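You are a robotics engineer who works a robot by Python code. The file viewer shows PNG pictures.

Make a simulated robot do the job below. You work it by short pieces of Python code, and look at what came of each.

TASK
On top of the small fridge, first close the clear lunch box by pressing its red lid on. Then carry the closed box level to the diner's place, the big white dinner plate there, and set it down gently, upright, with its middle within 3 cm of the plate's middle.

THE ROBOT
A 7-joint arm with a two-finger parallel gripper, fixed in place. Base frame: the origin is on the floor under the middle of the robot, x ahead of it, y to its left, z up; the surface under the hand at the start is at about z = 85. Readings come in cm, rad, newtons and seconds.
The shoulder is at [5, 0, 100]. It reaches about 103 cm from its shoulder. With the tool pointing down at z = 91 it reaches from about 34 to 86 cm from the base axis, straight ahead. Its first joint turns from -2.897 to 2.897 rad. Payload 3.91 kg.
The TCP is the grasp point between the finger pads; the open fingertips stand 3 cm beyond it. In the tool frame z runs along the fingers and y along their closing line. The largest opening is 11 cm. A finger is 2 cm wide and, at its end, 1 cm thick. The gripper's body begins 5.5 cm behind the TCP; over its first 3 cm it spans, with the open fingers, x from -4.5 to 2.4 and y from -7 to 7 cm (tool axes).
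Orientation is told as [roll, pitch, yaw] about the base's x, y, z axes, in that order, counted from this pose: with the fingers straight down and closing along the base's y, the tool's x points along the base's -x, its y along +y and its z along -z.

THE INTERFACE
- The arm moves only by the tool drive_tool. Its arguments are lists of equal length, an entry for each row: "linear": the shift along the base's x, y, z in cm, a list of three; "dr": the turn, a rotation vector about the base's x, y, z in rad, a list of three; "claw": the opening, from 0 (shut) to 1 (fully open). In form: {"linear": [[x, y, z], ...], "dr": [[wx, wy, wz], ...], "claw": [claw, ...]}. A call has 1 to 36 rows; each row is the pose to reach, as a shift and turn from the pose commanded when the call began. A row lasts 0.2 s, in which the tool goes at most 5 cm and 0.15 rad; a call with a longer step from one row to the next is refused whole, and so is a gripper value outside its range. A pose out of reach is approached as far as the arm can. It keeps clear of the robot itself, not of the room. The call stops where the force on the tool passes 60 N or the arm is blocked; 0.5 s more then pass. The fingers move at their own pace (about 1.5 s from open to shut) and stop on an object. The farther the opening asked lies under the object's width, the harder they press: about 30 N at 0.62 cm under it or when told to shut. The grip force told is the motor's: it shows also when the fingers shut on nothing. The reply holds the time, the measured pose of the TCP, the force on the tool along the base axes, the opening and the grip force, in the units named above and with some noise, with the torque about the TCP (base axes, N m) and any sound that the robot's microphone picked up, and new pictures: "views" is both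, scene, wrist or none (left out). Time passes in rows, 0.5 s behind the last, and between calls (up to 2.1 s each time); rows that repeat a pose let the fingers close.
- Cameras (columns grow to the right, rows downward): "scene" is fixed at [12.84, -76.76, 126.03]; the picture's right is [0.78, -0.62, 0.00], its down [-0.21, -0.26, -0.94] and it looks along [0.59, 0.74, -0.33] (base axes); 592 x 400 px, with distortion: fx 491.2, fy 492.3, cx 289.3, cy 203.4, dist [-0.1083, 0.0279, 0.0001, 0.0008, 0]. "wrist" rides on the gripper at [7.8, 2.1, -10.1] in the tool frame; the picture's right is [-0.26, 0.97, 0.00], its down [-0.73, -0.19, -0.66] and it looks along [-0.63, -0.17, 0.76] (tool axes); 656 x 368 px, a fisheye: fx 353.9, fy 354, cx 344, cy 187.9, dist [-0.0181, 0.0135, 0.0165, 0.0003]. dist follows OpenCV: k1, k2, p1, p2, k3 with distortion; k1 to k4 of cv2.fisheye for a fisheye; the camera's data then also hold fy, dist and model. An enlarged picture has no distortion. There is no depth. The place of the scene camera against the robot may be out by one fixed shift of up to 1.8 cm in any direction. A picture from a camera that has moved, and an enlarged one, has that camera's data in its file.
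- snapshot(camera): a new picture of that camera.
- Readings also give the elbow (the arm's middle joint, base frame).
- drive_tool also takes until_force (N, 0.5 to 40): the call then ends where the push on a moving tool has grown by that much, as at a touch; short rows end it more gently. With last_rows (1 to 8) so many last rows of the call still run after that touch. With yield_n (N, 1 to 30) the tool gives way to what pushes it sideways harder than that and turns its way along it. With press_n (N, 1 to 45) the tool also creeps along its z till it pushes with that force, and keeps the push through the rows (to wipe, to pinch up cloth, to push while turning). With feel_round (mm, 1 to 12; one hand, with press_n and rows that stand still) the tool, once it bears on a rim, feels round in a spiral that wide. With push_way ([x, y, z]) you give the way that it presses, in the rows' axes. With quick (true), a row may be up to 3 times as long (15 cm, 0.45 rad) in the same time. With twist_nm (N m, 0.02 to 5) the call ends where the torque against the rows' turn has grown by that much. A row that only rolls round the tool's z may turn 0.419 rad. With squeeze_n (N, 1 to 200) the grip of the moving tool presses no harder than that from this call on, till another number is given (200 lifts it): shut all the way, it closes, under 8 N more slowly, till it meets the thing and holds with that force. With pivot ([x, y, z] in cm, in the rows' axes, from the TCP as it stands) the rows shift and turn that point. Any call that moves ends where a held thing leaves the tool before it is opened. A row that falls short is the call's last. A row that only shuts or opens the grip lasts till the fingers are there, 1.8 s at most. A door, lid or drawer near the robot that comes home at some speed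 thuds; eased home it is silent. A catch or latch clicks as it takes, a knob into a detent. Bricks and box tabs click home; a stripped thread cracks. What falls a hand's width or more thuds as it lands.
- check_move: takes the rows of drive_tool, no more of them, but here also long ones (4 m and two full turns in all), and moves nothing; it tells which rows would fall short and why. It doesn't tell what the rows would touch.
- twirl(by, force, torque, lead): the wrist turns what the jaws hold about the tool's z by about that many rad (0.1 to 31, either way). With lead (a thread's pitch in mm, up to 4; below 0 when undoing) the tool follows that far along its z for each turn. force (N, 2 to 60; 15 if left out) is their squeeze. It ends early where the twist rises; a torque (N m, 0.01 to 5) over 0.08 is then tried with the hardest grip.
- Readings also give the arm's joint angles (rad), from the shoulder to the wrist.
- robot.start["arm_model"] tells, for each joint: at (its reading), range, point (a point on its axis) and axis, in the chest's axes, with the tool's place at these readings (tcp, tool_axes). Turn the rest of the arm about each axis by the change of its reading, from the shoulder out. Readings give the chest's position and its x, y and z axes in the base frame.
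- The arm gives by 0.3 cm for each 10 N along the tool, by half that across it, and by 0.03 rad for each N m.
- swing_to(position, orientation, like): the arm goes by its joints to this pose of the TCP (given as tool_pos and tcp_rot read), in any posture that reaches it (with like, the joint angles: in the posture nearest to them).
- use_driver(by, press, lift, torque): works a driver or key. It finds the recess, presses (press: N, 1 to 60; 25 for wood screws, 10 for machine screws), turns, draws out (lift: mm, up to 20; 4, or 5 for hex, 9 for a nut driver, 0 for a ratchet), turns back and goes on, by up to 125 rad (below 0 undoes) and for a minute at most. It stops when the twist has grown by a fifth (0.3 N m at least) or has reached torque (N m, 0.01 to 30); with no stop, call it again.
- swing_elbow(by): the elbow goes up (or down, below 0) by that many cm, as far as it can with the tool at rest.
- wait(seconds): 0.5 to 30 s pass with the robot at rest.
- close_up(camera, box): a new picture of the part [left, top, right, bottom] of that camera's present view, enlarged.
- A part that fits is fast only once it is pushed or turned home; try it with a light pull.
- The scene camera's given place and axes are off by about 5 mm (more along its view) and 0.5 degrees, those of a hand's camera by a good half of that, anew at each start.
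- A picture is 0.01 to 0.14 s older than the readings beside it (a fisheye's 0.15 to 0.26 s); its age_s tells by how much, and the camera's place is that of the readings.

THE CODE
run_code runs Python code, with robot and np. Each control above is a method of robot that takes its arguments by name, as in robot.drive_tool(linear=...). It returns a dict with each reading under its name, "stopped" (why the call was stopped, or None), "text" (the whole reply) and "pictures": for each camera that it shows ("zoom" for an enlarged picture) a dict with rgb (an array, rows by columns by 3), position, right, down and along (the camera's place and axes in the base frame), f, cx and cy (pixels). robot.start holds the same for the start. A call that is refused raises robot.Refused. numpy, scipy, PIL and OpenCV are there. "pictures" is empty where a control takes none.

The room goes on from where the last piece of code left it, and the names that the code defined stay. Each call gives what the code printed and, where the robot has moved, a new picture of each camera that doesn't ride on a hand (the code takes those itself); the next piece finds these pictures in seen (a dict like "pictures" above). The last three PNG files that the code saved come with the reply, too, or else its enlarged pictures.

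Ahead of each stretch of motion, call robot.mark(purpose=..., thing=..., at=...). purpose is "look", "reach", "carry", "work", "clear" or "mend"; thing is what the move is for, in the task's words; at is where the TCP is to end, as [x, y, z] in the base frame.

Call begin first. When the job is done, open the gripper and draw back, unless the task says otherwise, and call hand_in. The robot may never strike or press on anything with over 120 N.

Request:
begin()

```text
The code runs in /workdir/runs/start0.
time: 0.0
tool_pos: [50.75, -3.11, 113.49]
tcp_rot: [0.001, -0.001, 0.002]
force: [0.3, -0.8, 0.6]
wrist_torque: [0.01, 0.0, -0.02]
gripper_width: 11.02
grip_force: 0.0
joint angles: [0.056, 0.058, -0.016, 1.805, 0.0, 1.279, -0.072]
elbow: [11.05, -0.42, 141.9]
chest position: [0.03, 0.06, 99.94]
chest axes: [[1.0, 0.0002, 0.0], [-0.0002, 1.0, 0.0], [0.0, 0.0, 1.0]]
at 0 s; pictures: scene
```

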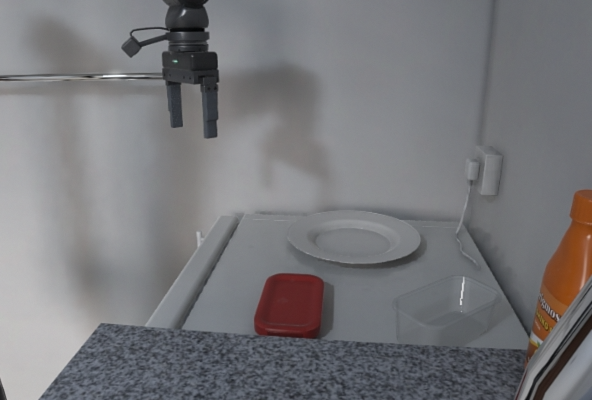

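```python
import numpy as np, cv2
from PIL import Image
print(robot.start.keys())
print(robot.start['arm_model'])
s=robot.snapshot(camera='scene'); w=robot.snapshot(camera='wrist')
print(s['text'],w['text'])
S=s['pictures']['scene'];W0=w['pictures']['wrist']
print({k:v for k,v in S.items() if k!='rgb'})
print({k:v for k,v in W0.items() if k!='rgb'})
Image.fromarray(W0['rgb']).resize((1312,736),Image.LANCZOS).save('w0.png')
z=robot.close_up(camera='scene',box=[230,190,530,360])
Z0=z['pictures']['zoom'];print({k:v for k,v in Z0.items() if k!='rgb'},Z0['rgb'].shape)
Image.fromarray(Z0['rgb']).save('z0.png')
```

```text
dict_keys(['stopped', 'text', 'time', 'tool_pos', 'tcp_rot', 'force', 'wrist_torque', 'gripper_width', 'grip_force', 'joint angles', 'elbow', 'chest position', 'chest axes', 'pictures', 'arm_model'])
{'at': [0.05533, 0.05794, -0.01501, 1.80432, 0.00087, 1.27933, -0.07086], 'range': [[-2.86234, 2.86234], [-1.46608, 2.05949], [-2.56563, 2.56563], [0.03491, 2.56563], [-2.86234, 2.86234], [-2.00713, 2.00713], [-3.00197, 3.00197]], 'point': [[5.0, 0.0, -17.98], [5.0, 0.0, 0.02], [5.72, -0.04, 12.6], [11.37, -0.42, 41.72], [24.73, -1.36, 41.84], [50.72, -3.19, 34.02], [50.72, -3.19, 27.02]], 'axis': [[0.0, 0.0, -1.0], [0.0553, 0.9985, 0.0], [0.0578, -0.0032, 0.9983], [0.0702, 0.9975, -0.0008], [0.9554, -0.0675, -0.2873], [0.0705, 0.9975, 0.0], [0.0, 0.0, -1.0]], 'slides': [False, False, False, False, False, False, False], 'tcp': [50.72, -3.19, 13.52], 'tool_axes': [[-1.0, -0.0003, 0.0], [-0.0003, 1.0, 0.0], [0.0, 0.0, -1.0]]}
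taken taken
{'position': array([ 12.84, -76.76, 126.03]), 'right': array([ 0.783, -0.622,  0.   ]), 'down': array([-0.2082, -0.2621, -0.9423]), 'along': array([ 0.5861,  0.7379, -0.3347]), 'f': 491.2, 'cx': 289.3, 'cy': 203.4, 'fy': 492.3, 'dist': array([-1.083e-01,  2.790e-02,  1.000e-04,  8.000e-04,  0.000e+00]), 'model': 'radial', 'age_s': 0.068}
{'position': array([ 42.85,  -1.14, 123.55]), 'right': array([ 2.583e-01,  9.660e-01, -6.000e-04]), 'down': array([ 0.7293, -0.1947,  0.6559]), 'along': array([ 0.6335, -0.1699, -0.7548]), 'f': 353.9, 'cx': 344.0, 'cy': 187.9, 'fy': 354.0, 'dist': array([-0.0181,  0.0135,  0.0165,  0.0003]), 'model': 'fisheye', 'age_s': 0.196}
{'position': array([ 12.84, -76.76, 126.03]), 'right': array([ 0.783, -0.622,  0.   ]), 'down': array([-0.2082, -0.2621, -0.9423]), 'along': array([ 0.5861,  0.7379, -0.3347]), 'f': 939.9, 'cx': 114.9, 'cy': 57.6, 'age_s': 0.068} (399, 592, 3)
at 0 s; pictures: w0.png, z0.png
```

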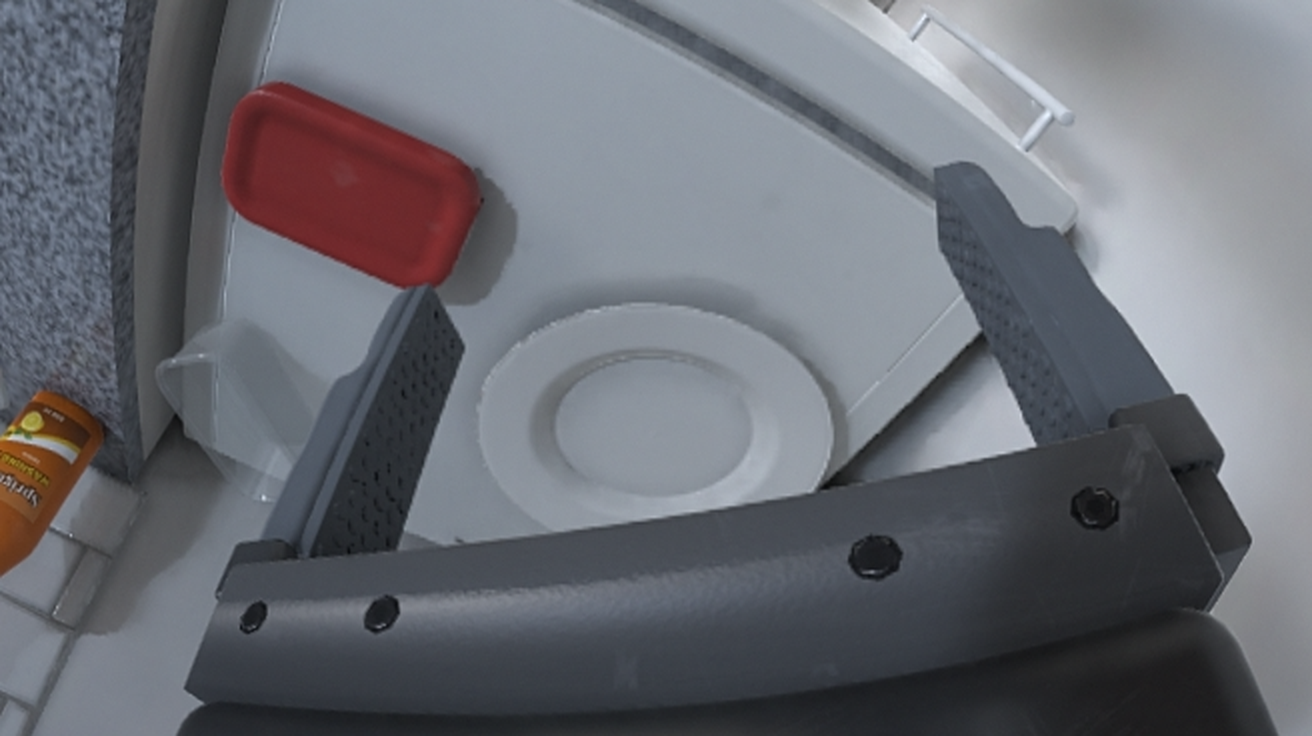

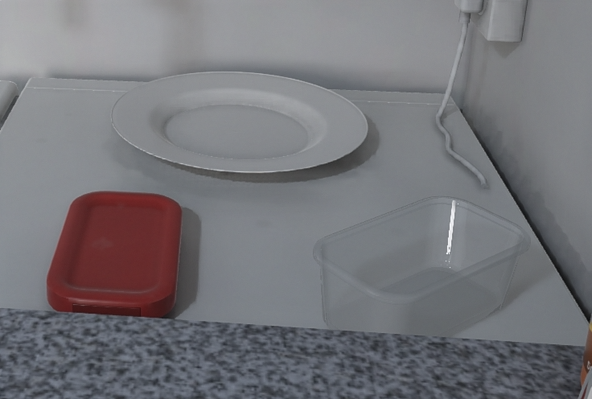

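```python
def zoom(cam,box,name,sc=2):
    z=robot.close_up(camera=cam,box=box)['pictures']['zoom']
    h,w_=z['rgb'].shape[:2]
    Image.fromarray(z['rgb']).resize((w_*sc,h*sc),Image.LANCZOS).save(name)
    print(name,{k:v for k,v in z.items() if k!='rgb'},z['rgb'].shape)
    return z
ZL=zoom('scene',[240,262,350,346],'zl.png')
ZB=zoom('scene',[385,265,510,355],'zb.png')
ZWL=zoom('wrist',[95,25,275,160],'zwl.png')
```

```text
zl.png {'position': array([ 12.84, -76.76, 126.03]), 'right': array([ 0.783, -0.622,  0.   ]), 'down': array([-0.2082, -0.2621, -0.9423]), 'along': array([ 0.5861,  0.7379, -0.3347]), 'f': 2299.5, 'cx': 269.0, 'cy': -274.1, 'age_s': 0.068} (399, 592, 3)
zb.png {'position': array([ 12.84, -76.76, 126.03]), 'right': array([ 0.783, -0.622,  0.   ]), 'down': array([-0.2082, -0.2621, -0.9423]), 'along': array([ 0.5861,  0.7379, -0.3347]), 'f': 2078.3, 'cx': -388.9, 'cy': -261.4, 'age_s': 0.068} (399, 592, 3)
zwl.png {'position': array([ 42.85,  -1.14, 123.55]), 'right': array([ 2.583e-01,  9.660e-01, -6.000e-04]), 'down': array([ 0.7293, -0.1947,  0.6559]), 'along': array([ 0.6335, -0.1699, -0.7548]), 'f': 889.9, 'cx': 831.9, 'cy': 635.5, 'age_s': 0.196} (656, 656, 3)
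at 0 s; pictures: zl.png, zb.png, zwl.png
```

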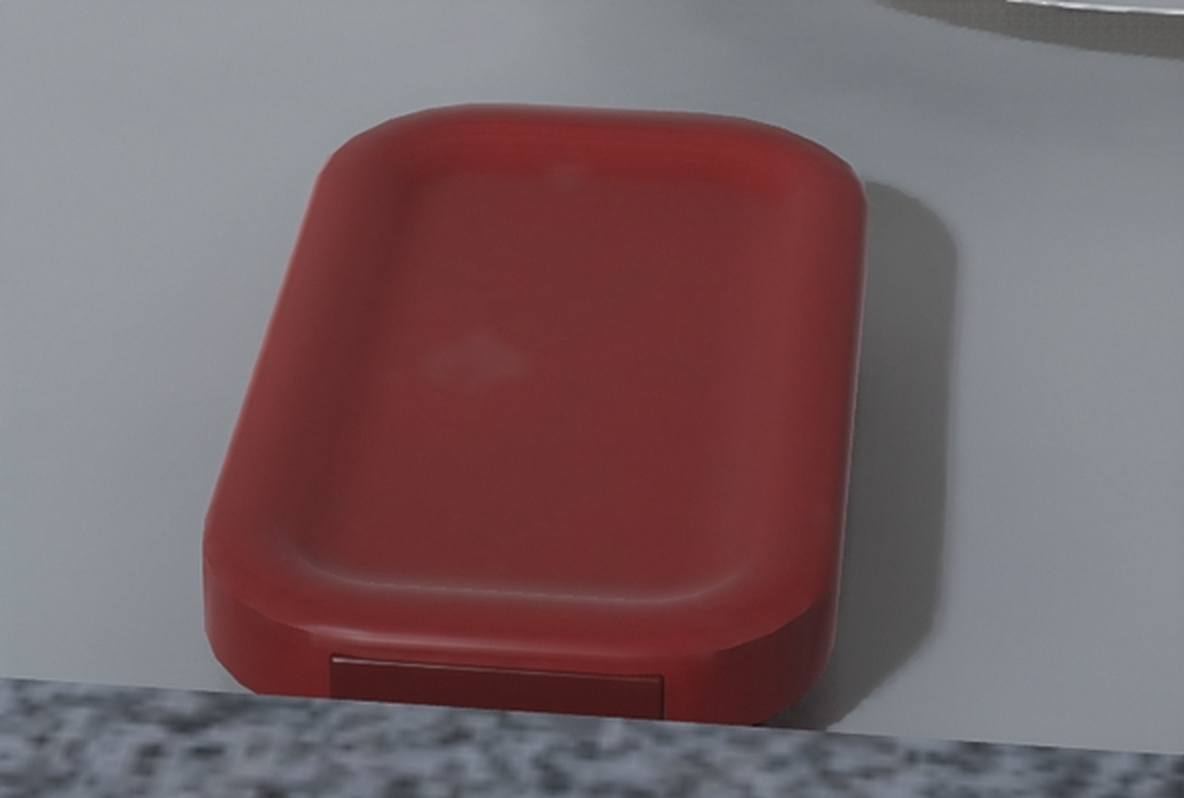

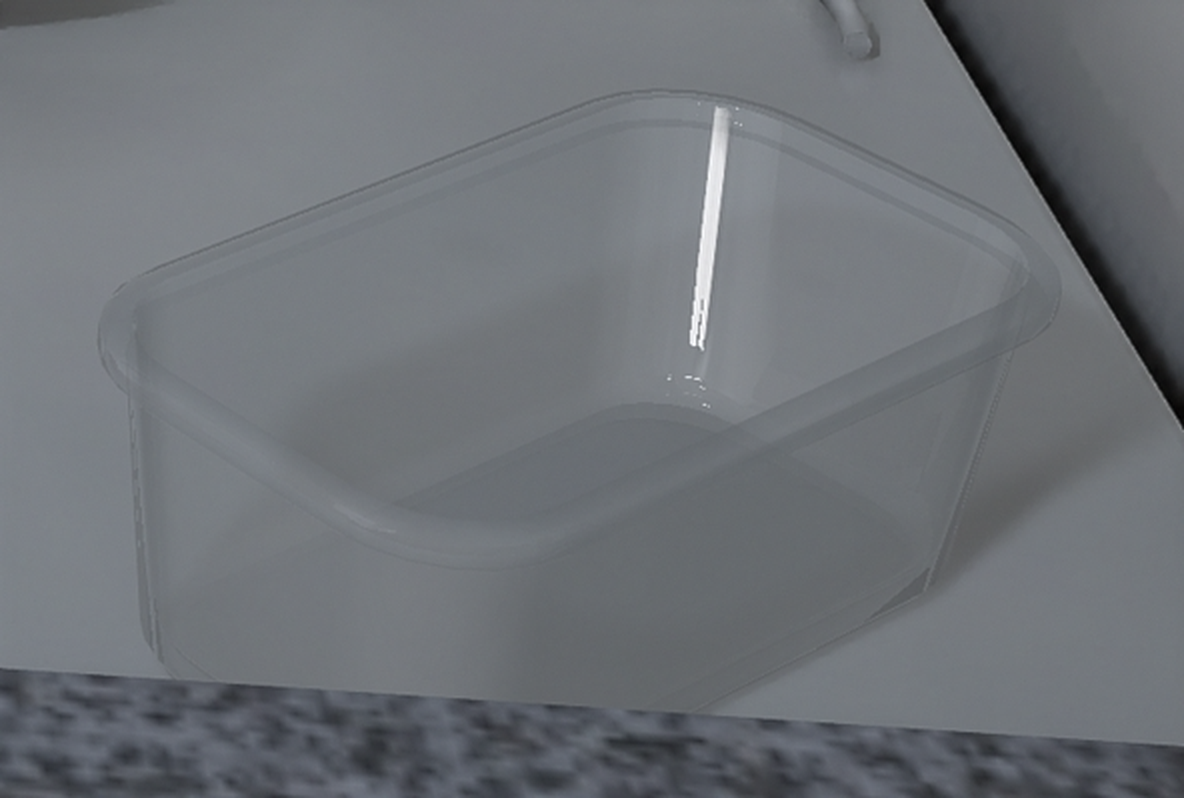

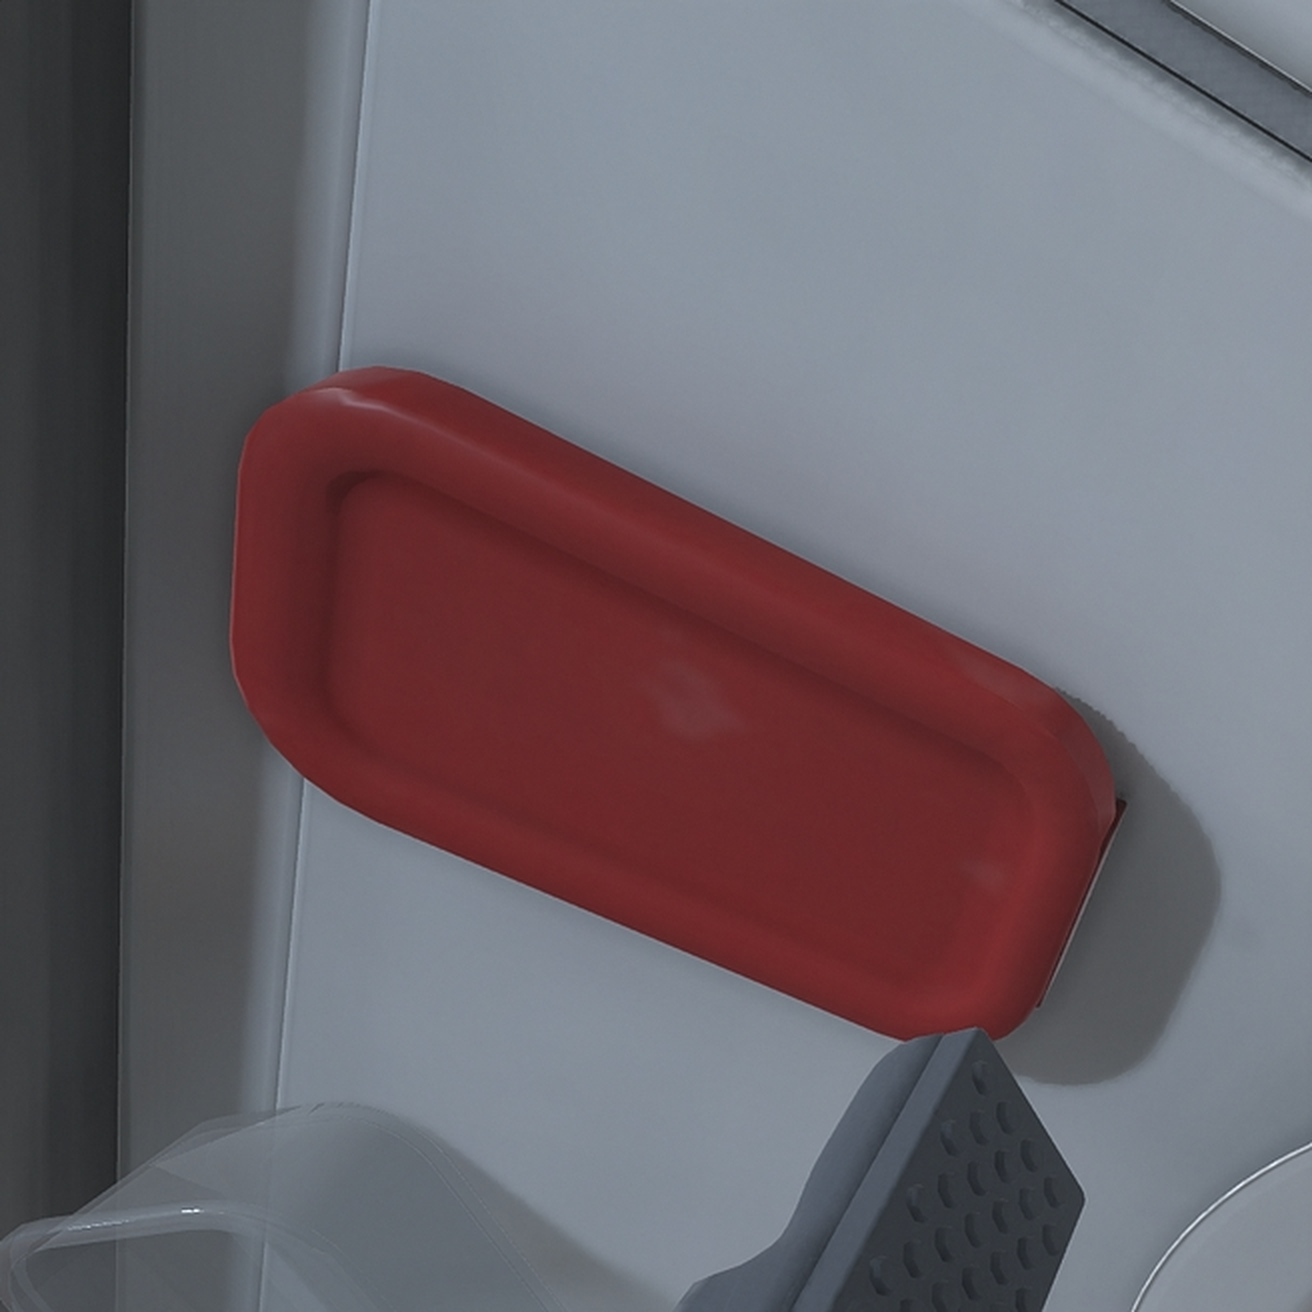

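```python
ZWB=zoom('wrist',[65,145,185,265],'zwb.png')
ZWP=zoom('wrist',[225,135,435,285],'zwp.png')
ZP=zoom('scene',[278,195,433,280],'zp.png')
```

```text
zwb.png {'position': array([ 42.85,  -1.14, 123.55]), 'right': array([ 2.583e-01,  9.660e-01, -6.000e-04]), 'down': array([ 0.7293, -0.1947,  0.6559]), 'along': array([ 0.6335, -0.1699, -0.7548]), 'f': 1201.6, 'cx': 1237.8, 'cy': 250.6, 'age_s': 0.196} (656, 656, 3)
zwp.png {'position': array([ 42.85,  -1.14, 123.55]), 'right': array([ 2.583e-01,  9.660e-01, -6.000e-04]), 'down': array([ 0.7293, -0.1947,  0.6559]), 'along': array([ 0.6335, -0.1699, -0.7548]), 'f': 1039.9, 'cx': 374.3, 'cy': 256.5, 'age_s': 0.196} (656, 656, 3)
zp.png {'position': array([ 12.84, -76.76, 126.03]), 'right': array([ 0.783, -0.622,  0.   ]), 'down': array([-0.2082, -0.2621, -0.9423]), 'along': array([ 0.5861,  0.7379, -0.3347]), 'f': 1856.2, 'cx': 42.8, 'cy': 69.3, 'age_s': 0.068} (399, 592, 3)
at 0 s; pictures: zwb.png, zwp.png, zp.png
```

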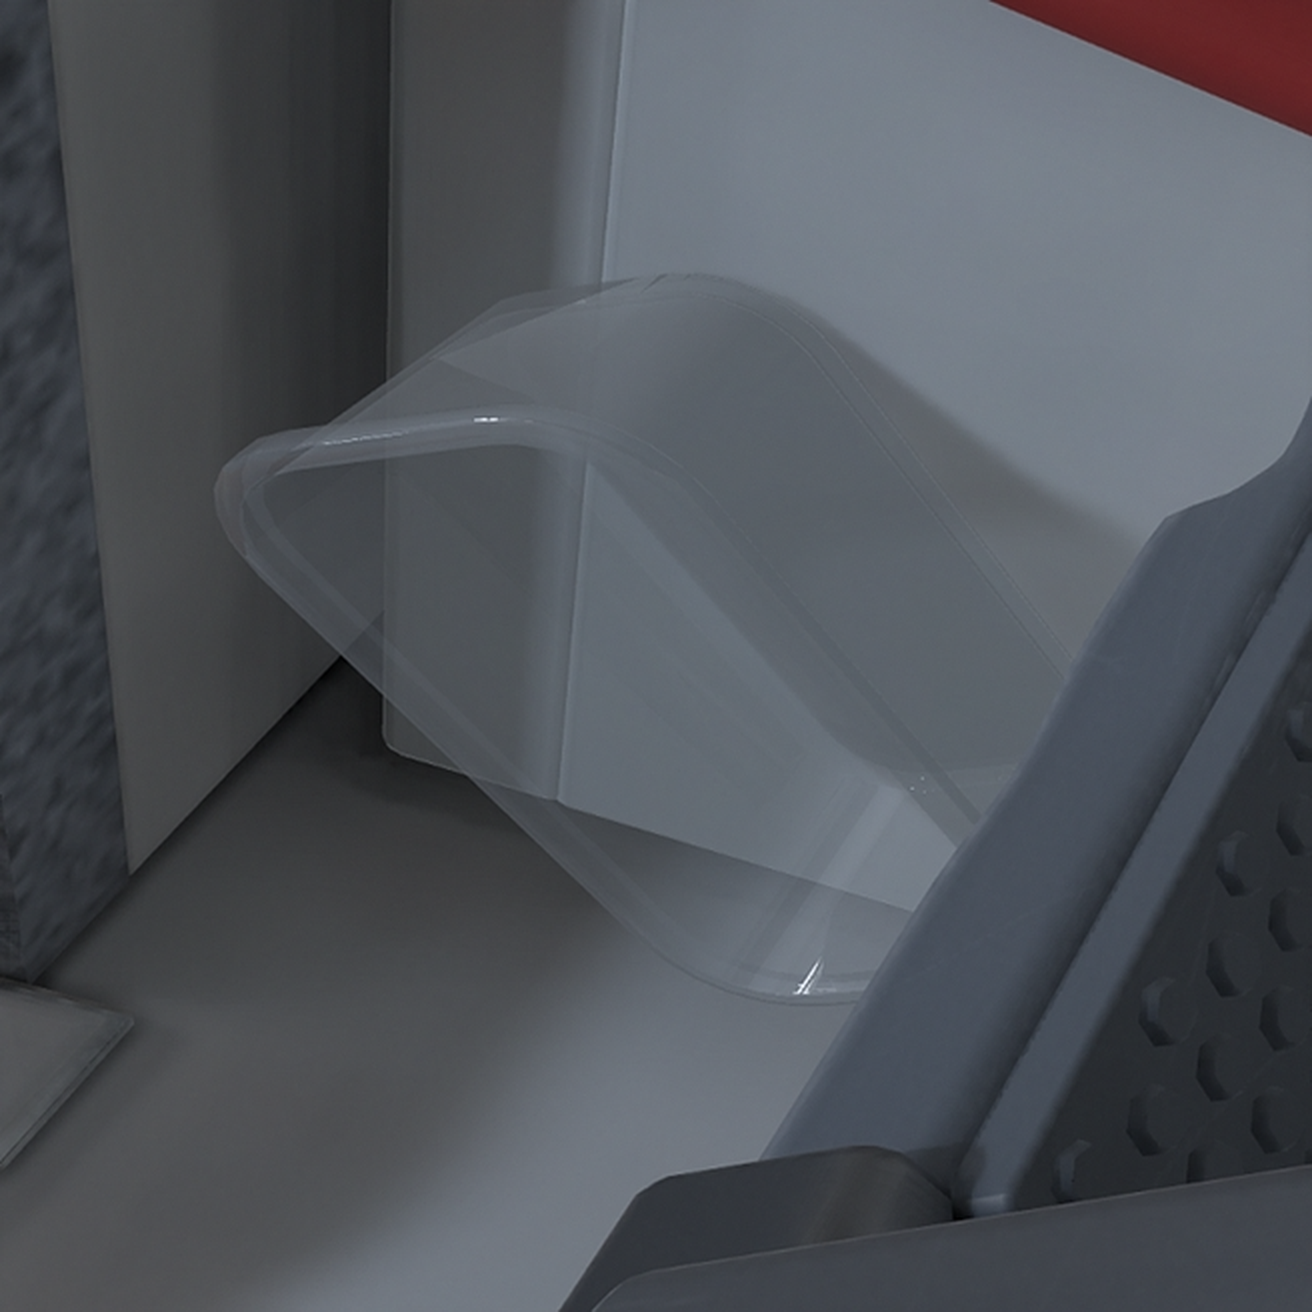

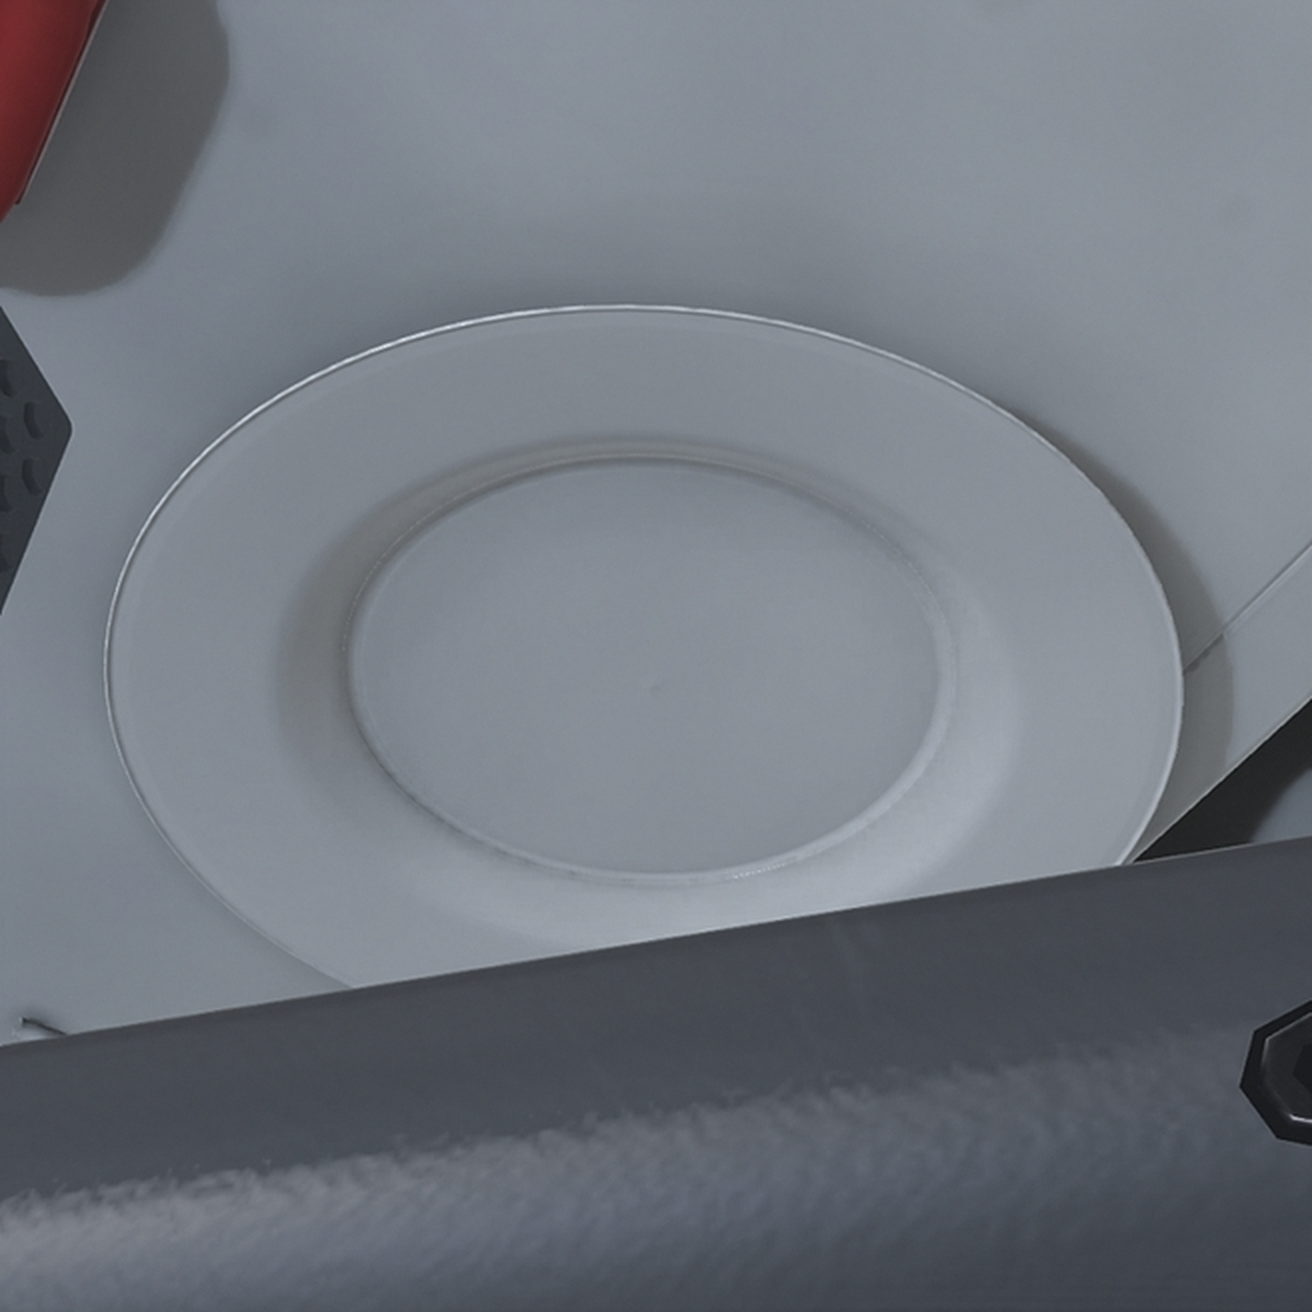

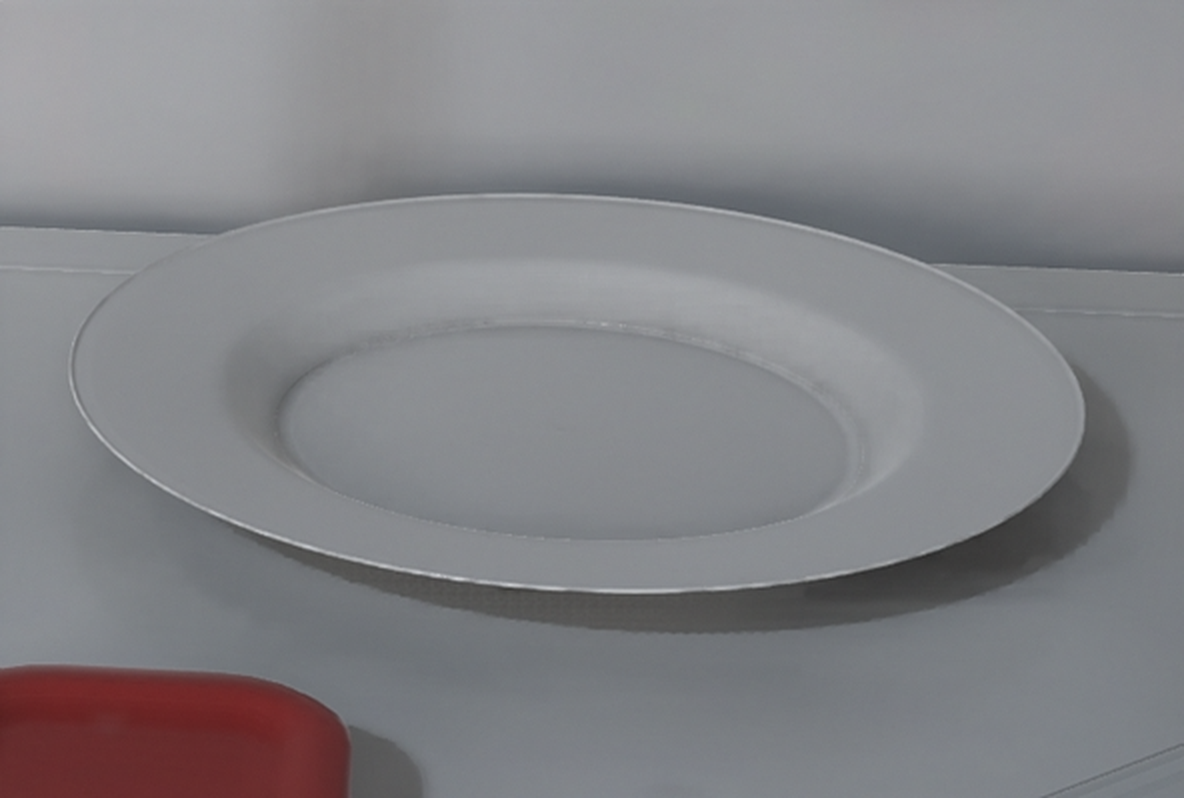

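```python
def ray(c,u,v,sc=2):
    u=(u+0.5)/sc-0.5; v=(v+0.5)/sc-0.5
    if c.get('model')=='fisheye':
        K=np.array([[c['f'],0,c['cx']],[0,c['fy'],c['cy']],[0,0,1]])
        x,y=cv2.fisheye.undistortPoints(np.array([[[u,v]]],float),K,np.array(c['dist']))[0,0]
    elif c.get('model')=='radial':
        K=np.array([[c['f'],0,c['cx']],[0,c['fy'],c['cy']],[0,0,1]])
        x,y=cv2.undistortPoints(np.array([[[u,v]]],float),K,np.array(c['dist']))[0,0]
    else:
        x=(u-c['cx'])/c['f'];y=(v-c['cy'])/c['f']
    d=x*np.array(c['right'])+y*np.array(c['down'])+np.array(c['along'])
    return np.array(c['position'],float),d/np.linalg.norm(d)
def onz(c,u,v,z,sc=2):
    p,d=ray(c,u,v,sc);return p+d*(z-p[2])/d[2]
def tri(*rs):
    A=np.zeros((3,3));b=np.zeros(3)
    for p,d in rs:
        M=np.eye(3)-np.outer(d,d);A+=M;b+=M@p
    X=np.linalg.solve(A,b)
    return X,[np.linalg.norm(np.cross(X-p,d)) for p,d in rs]
def proj(c,P):
    P=np.atleast_2d(P)-np.array(c['position'])
    X=P@np.array(c['right']);Y=P@np.array(c['down']);Z=P@np.array(c['along'])
    if c.get('model')=='fisheye':
        r=np.hypot(X,Y)+1e-9;th=np.arctan2(r,Z);k=c['dist']
        td=th*(1+k[0]*th**2+k[1]*th**4+k[2]*th**6+k[3]*th**8)
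        return np.c_[c['f']*td*X/r+c['cx'],c['fy']*td*Y/r+c['cy']]
    x=X/Z;y=Y/Z
    if c.get('model')=='radial':
        k1,k2,p1,p2,k3=c['dist'];r2=x*x+y*y;s=1+k1*r2+k2*r2**2+k3*r2**3
        x,y=x*s+2*p1*x*y+p2*(r2+2*x*x),y*s+p1*(r2+2*y*y)+2*p2*x*y
        return np.c_[c['f']*x+c['cx'],c['fy']*y+c['cy']]
    return np.c_[c['f']*x+c['cx'],c['f']*y+c['cy']]
np.set_printoptions(precision=3,suppress=True)
print(tri(ray(ZL,483,362),ray(ZWL,692,702)))
print(tri(ray(ZL,568,177),ray(ZWL,983,875)))
print(tri(ray(ZP,560,428),ray(ZWP,657,686)))
def rect(c,z,x0=25,x1=100,y0=-50,y1=25,ppc=12):
    # image: up = +x, left = +y
    xs=np.arange(x1,x0,-1/ppc);ys=np.arange(y1,y0,-1/ppc)
    X,Y=np.meshgrid(xs,ys,indexing='ij')
    uv=proj(c,np.c_[X.ravel(),Y.ravel(),np.full(X.size,z)]).astype(np.float32)
    im=cv2.remap(c['rgb'],uv[:,0].reshape(X.shape),uv[:,1].reshape(X.shape),cv2.INTER_CUBIC).copy()
    for x in range(int(np.ceil(x0/5)*5),int(x1)+1,5):
        r=int((x1-x)*ppc);cv2.line(im,(0,r),(12,r),(255,255,0),1);cv2.putText(im,str(x),(14,r+4),0,0.4,(255,255,0))
        for y in range(int(np.ceil(y0/5)*5),int(y1)+1,5):
            cv2.circle(im,(int((y1-y)*ppc),r),1,(255,255,0),-1)
    for y in range(int(np.ceil(y0/5)*5),int(y1)+1,5):
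        cc=int((y1-y)*ppc);cv2.putText(im,str(y),(cc-8,14),0,0.4,(255,255,0))
    return im
Image.fromarray(rect(W0,86)).save('rw.png');Image.fromarray(rect(S,86)).save('rs.png')
```

```text
(array([ 52.66 , -25.11 ,  87.214]), [np.float64(0.05200880624381042), np.float64(0.05200880624381069)])
(array([ 57.78 , -21.11 ,  87.229]), [np.float64(0.07606460837908466), np.float64(0.07606460837909533)])
(array([ 79.508, -13.427,  85.649]), [np.float64(0.20509029272236254), np.float64(0.2050902927223472)])
at 0 s; pictures: rw.png, rs.png
```

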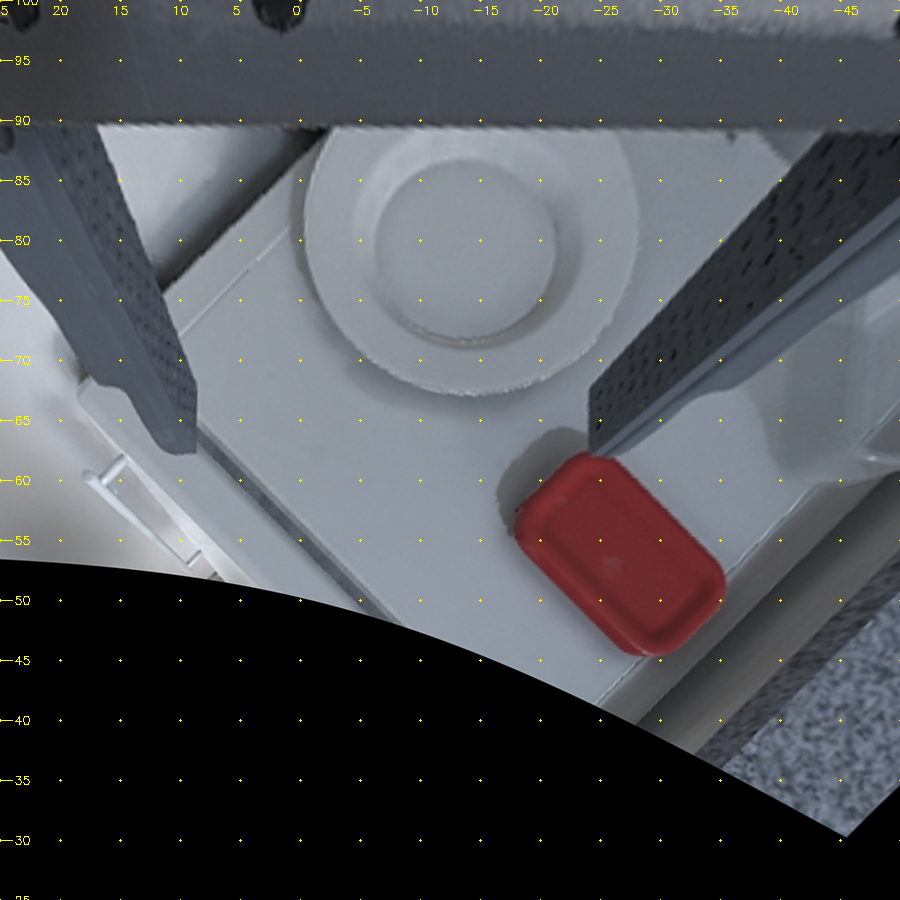

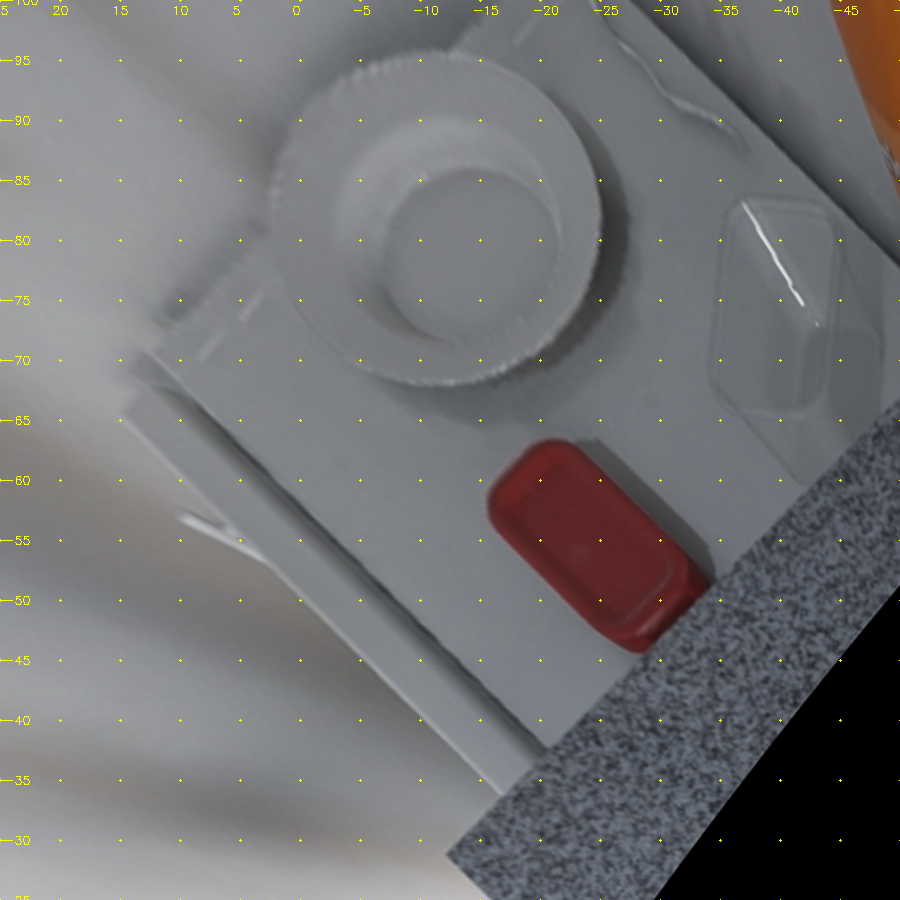

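```python
def plane(c,a,b,sc=2):
    p,d1=ray(c,*a,sc=sc);_,d2=ray(c,*b,sc=sc);n=np.cross(d1,d2);n/=np.linalg.norm(n);return n,n@p
def hit(pl,r):
    n,k=pl;p,d=r;return p+d*(k-n@p)/(n@d)
pl=plane(S,(101,323),(527,349),1)
print('counter top edge',hit(pl,ray(W0,122,0)),hit(pl,ray(W0,110,250)),hit(pl,ray(W0,126,480)))
print('corner',onz(S,101,323,98,1))
# fridge corner near the wall
# rim points
rimS=[(98,335),(105,305),(125,283),(160,265),(300,212),(450,155),(590,102),(625,92),(660,89),(720,95),(780,113),(880,160),(990,212),(1030,238),(1055,270),(1060,295)]
rimS2=[(1050,325),(1020,345),(900,402),(750,472),(600,543),(540,563),(480,569),(420,563),(370,545),(250,472),(130,395),(105,365)]
rimW=[(214,492),(225,465),(260,438),(320,425),(400,415),(480,407),(560,410),(620,435),(680,475),(800,610),(900,722),(975,810),(860,1001),(800,1004),(740,994),(690,972),(640,935),(500,803),(380,692),(260,580),(228,540)]
for z in (90,91,92,93):
    a=np.array([onz(ZB,u,v,z) for u,v in rimS+rimS2])[:,:2];b=np.array([onz(ZWB,u,v,z) for u,v in rimW])[:,:2]
    print(z,cv2.minAreaRect(a.astype(np.float32)),cv2.minAreaRect(b.astype(np.float32)))
def enh(im,lo=1,hi=99):
    g=im.astype(float);m=g.sum(2)>0
    a,b=np.percentile(g[m],[lo,hi]);return np.clip((g-a)/(b-a)*255,0,255).astype(np.uint8)
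a=rect(ZB,91.5,55,82,-58,-34,25);b=rect(ZWB,91.5,55,82,-58,-34,25)
Image.fromarray(np.hstack([enh(a),enh(b)])).save('rb.png')
a=rect(ZL,87.3,42,66,-38,-14,25);b=rect(ZWL,87.3,42,66,-38,-14,25)
Image.fromarray(np.hstack([enh(a),enh(b)])).save('rl.png')
```

```text
counter top edge [ 36.758 -30.573  91.227] [ 49.312 -42.83   91.156] [ 68.64  -62.504  91.447]
corner [ 24.029 -31.588  98.   ]
90 ((68.1355972290039, -43.48509979248047), (9.496647834777832, 16.673873901367188), 84.56681060791016) ((67.72733306884766, -45.611366271972656), (9.664627075195312, 16.915090560913086), 85.25041961669922)
91 ((66.60088348388672, -44.40862274169922), (9.233076095581055, 16.211105346679688), 84.56678009033203) ((66.98583984375, -44.28584671020508), (9.376558303833008, 16.410913467407227), 85.25041961669922)
92 ((65.06616973876953, -45.3321533203125), (8.969501495361328, 15.748320579528809), 84.56681823730469) ((66.24433135986328, -42.96031951904297), (9.088495254516602, 15.90673828125), 85.25042724609375)
93 ((63.531455993652344, -46.25569152832031), (8.70592212677002, 15.285539627075195), 84.56681823730469) ((65.50282287597656, -41.63479232788086), (8.800426483154297, 15.402558326721191), 85.25043487548828)
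at 0 s; pictures: rb.png, rl.png
```

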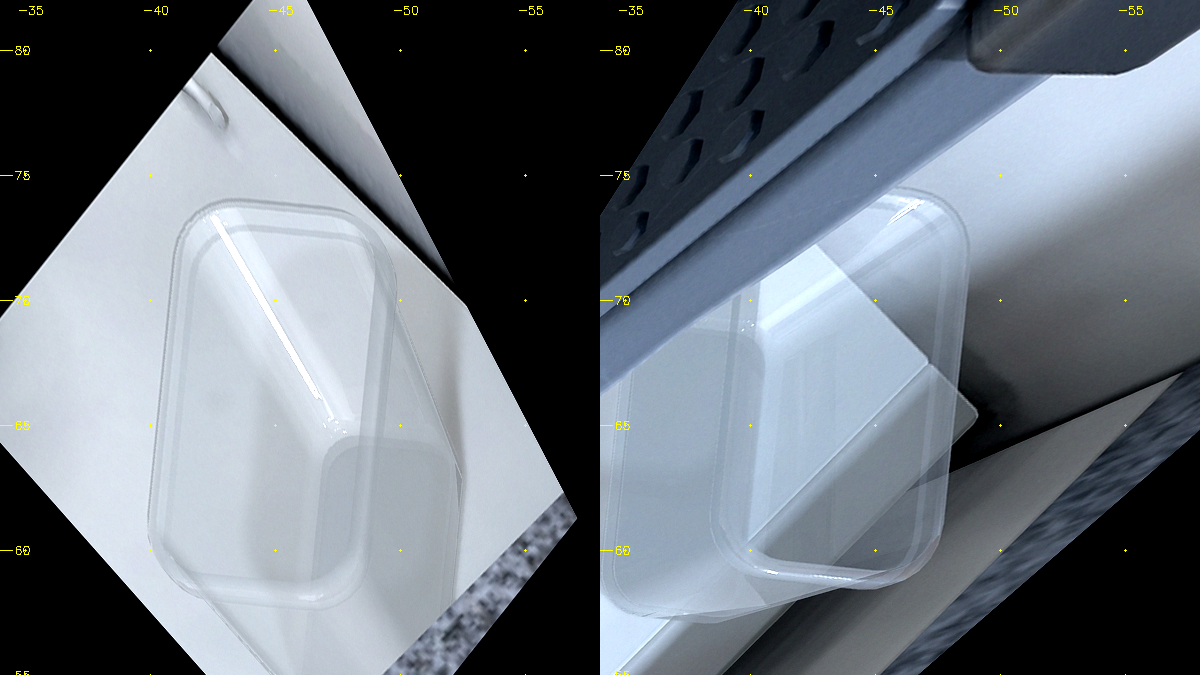

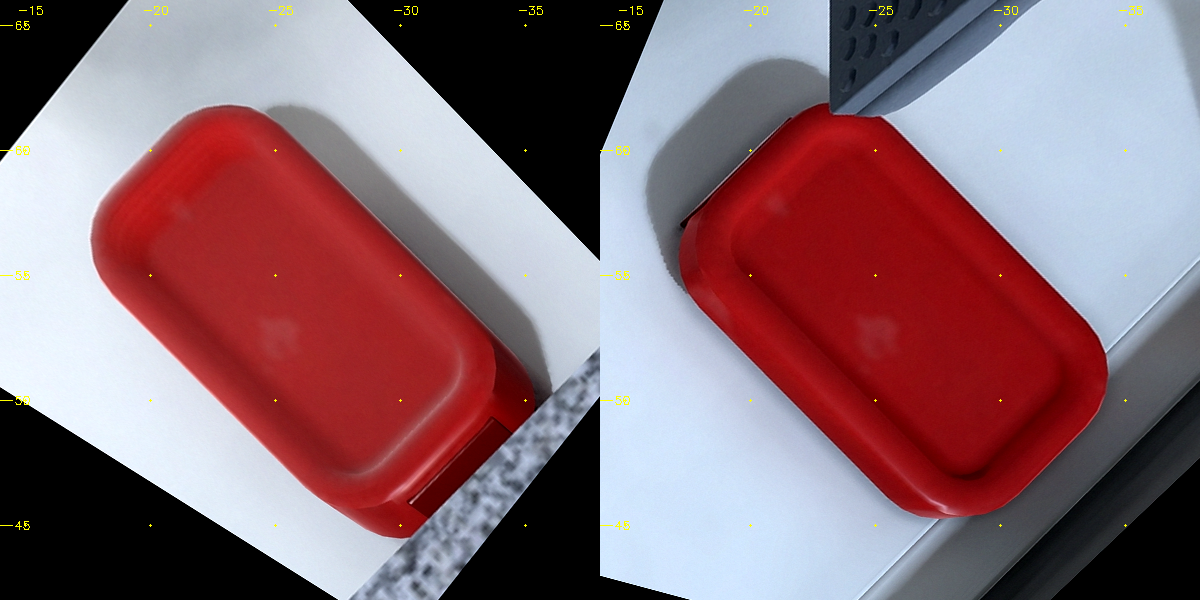

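```python
from scipy.optimize import least_squares
from scipy.spatial import ConvexHull
from scipy.spatial.transform import Rotation as Rot
def rr(L,Wd,r,n=10):
    pts=[]
    for k,(sx,sy) in enumerate([(1,1),(-1,1),(-1,-1),(1,-1)]):
        a=np.linspace(k*np.pi/2,(k+1)*np.pi/2,n)
        pts.append(np.c_[sx*(L/2-r)+r*np.cos(a),sy*(Wd/2-r)+r*np.sin(a)])
    return np.vstack(pts)
def place(p2,x,y,z,yaw):
    c,s=np.cos(yaw),np.sin(yaw)
    return np.c_[x+c*p2[:,0]-s*p2[:,1],y+s*p2[:,0]+c*p2[:,1],np.full(len(p2),z)]
def lidpts(x,y,z,yaw,L,Wd,r,h,ins=0.7,dh=0.25):
    return np.vstack([place(rr(L,Wd,r),x,y,z,yaw),place(rr(L,Wd,r),x,y,z+h,yaw),place(rr(L-2*ins,Wd-2*ins,r-ins),x,y,z+h+dh,yaw)])
def hulld(uv,pts):
    H=ConvexHull(uv).equations
    return (pts@H[:,:2].T+H[:,2]).max(1)
def redcont(c,step=6):
    g=c['rgb'].astype(np.float32)
    g=cv2.resize(g,None,fx=2,fy=2,interpolation=cv2.INTER_CUBIC)
    m=((g[...,0]-0.5*(g[...,1]+g[...,2]))>22).astype(np.uint8)
    cs,_=cv2.findContours(m,cv2.RETR_EXTERNAL,cv2.CHAIN_APPROX_NONE)
    p=max(cs,key=cv2.contourArea)[::step,0].astype(float)
    h,w_=m.shape
    return p[(p[:,0]>3)&(p[:,1]>3)&(p[:,0]<w_-4)&(p[:,1]<h-4)]
d2=lambda p:(np.array(p,float)+0.5)/2-0.5
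cL=redcont(ZL);cL=cL[cL[:,1]<677+cL[:,0]*0.063-6]
cW=redcont(ZWL);cW=cW[~((cW[:,1]>1020)&(cW[:,0]>890)&(cW[:,0]<1000))&~((cW[:,0]>1030)&(cW[:,1]>790)&(cW[:,1]<1015))]
def res(p):
    P=lidpts(*p)
    return np.r_[hulld(proj(ZL,P),d2(cL)),hulld(proj(ZWL,P),d2(cW))]
f=least_squares(res,[53.6,-25.9,85,0.785,17,9.8,2.5,2.2],loss='soft_l1');print(f.x,np.std(f.fun))
print('bottle',onz(W0,70,400,91.3),tri(ray(W0,32,425),ray(S,540,318,1)))
ZG0=zoom('scene',[110,10,260,150],'zg.png')
ZF1=zoom('wrist',[120,130,270,290],'zf1.png')
ZF2=zoom('wrist',[450,70,620,240],'zf2.png')
```

```text
[ 53.486 -26.024  85.776   0.786  16.655   9.48    2.882   1.79 ] 1.5235074579542842
bottle [ 58.833 -60.392  91.3  ] (array([ 58.056, -59.543,  97.534]), [np.float64(1.5488692883622326), np.float64(1.5488692883622026)])
zg.png {'position': array([ 12.84, -76.76, 126.03]), 'right': array([ 0.783, -0.622,  0.   ]), 'down': array([-0.208, -0.262, -0.942]), 'along': array([ 0.586,  0.738, -0.335]), 'f': 1343.7, 'cx': 589.4, 'cy': 544.9, 'age_s': 0.068} (399, 592, 3)
zf1.png {'position': array([ 42.85,  -1.14, 123.55]), 'right': array([ 0.258,  0.966, -0.001]), 'down': array([ 0.729, -0.195,  0.656]), 'along': array([ 0.633, -0.17 , -0.755]), 'f': 1190.8, 'cx': 909.1, 'cy': 235.2, 'age_s': 0.196} (656, 656, 3)
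zf2.png {'position': array([ 42.85,  -1.14, 123.55]), 'right': array([ 0.258,  0.966, -0.001]), 'down': array([ 0.729, -0.195,  0.656]), 'along': array([ 0.633, -0.17 , -0.755]), 'f': 895.9, 'cx': -277.9, 'cy': 442.5, 'age_s': 0.196} (656, 656, 3)
at 0 s; pictures: zg.png, zf1.png, zf2.png
```

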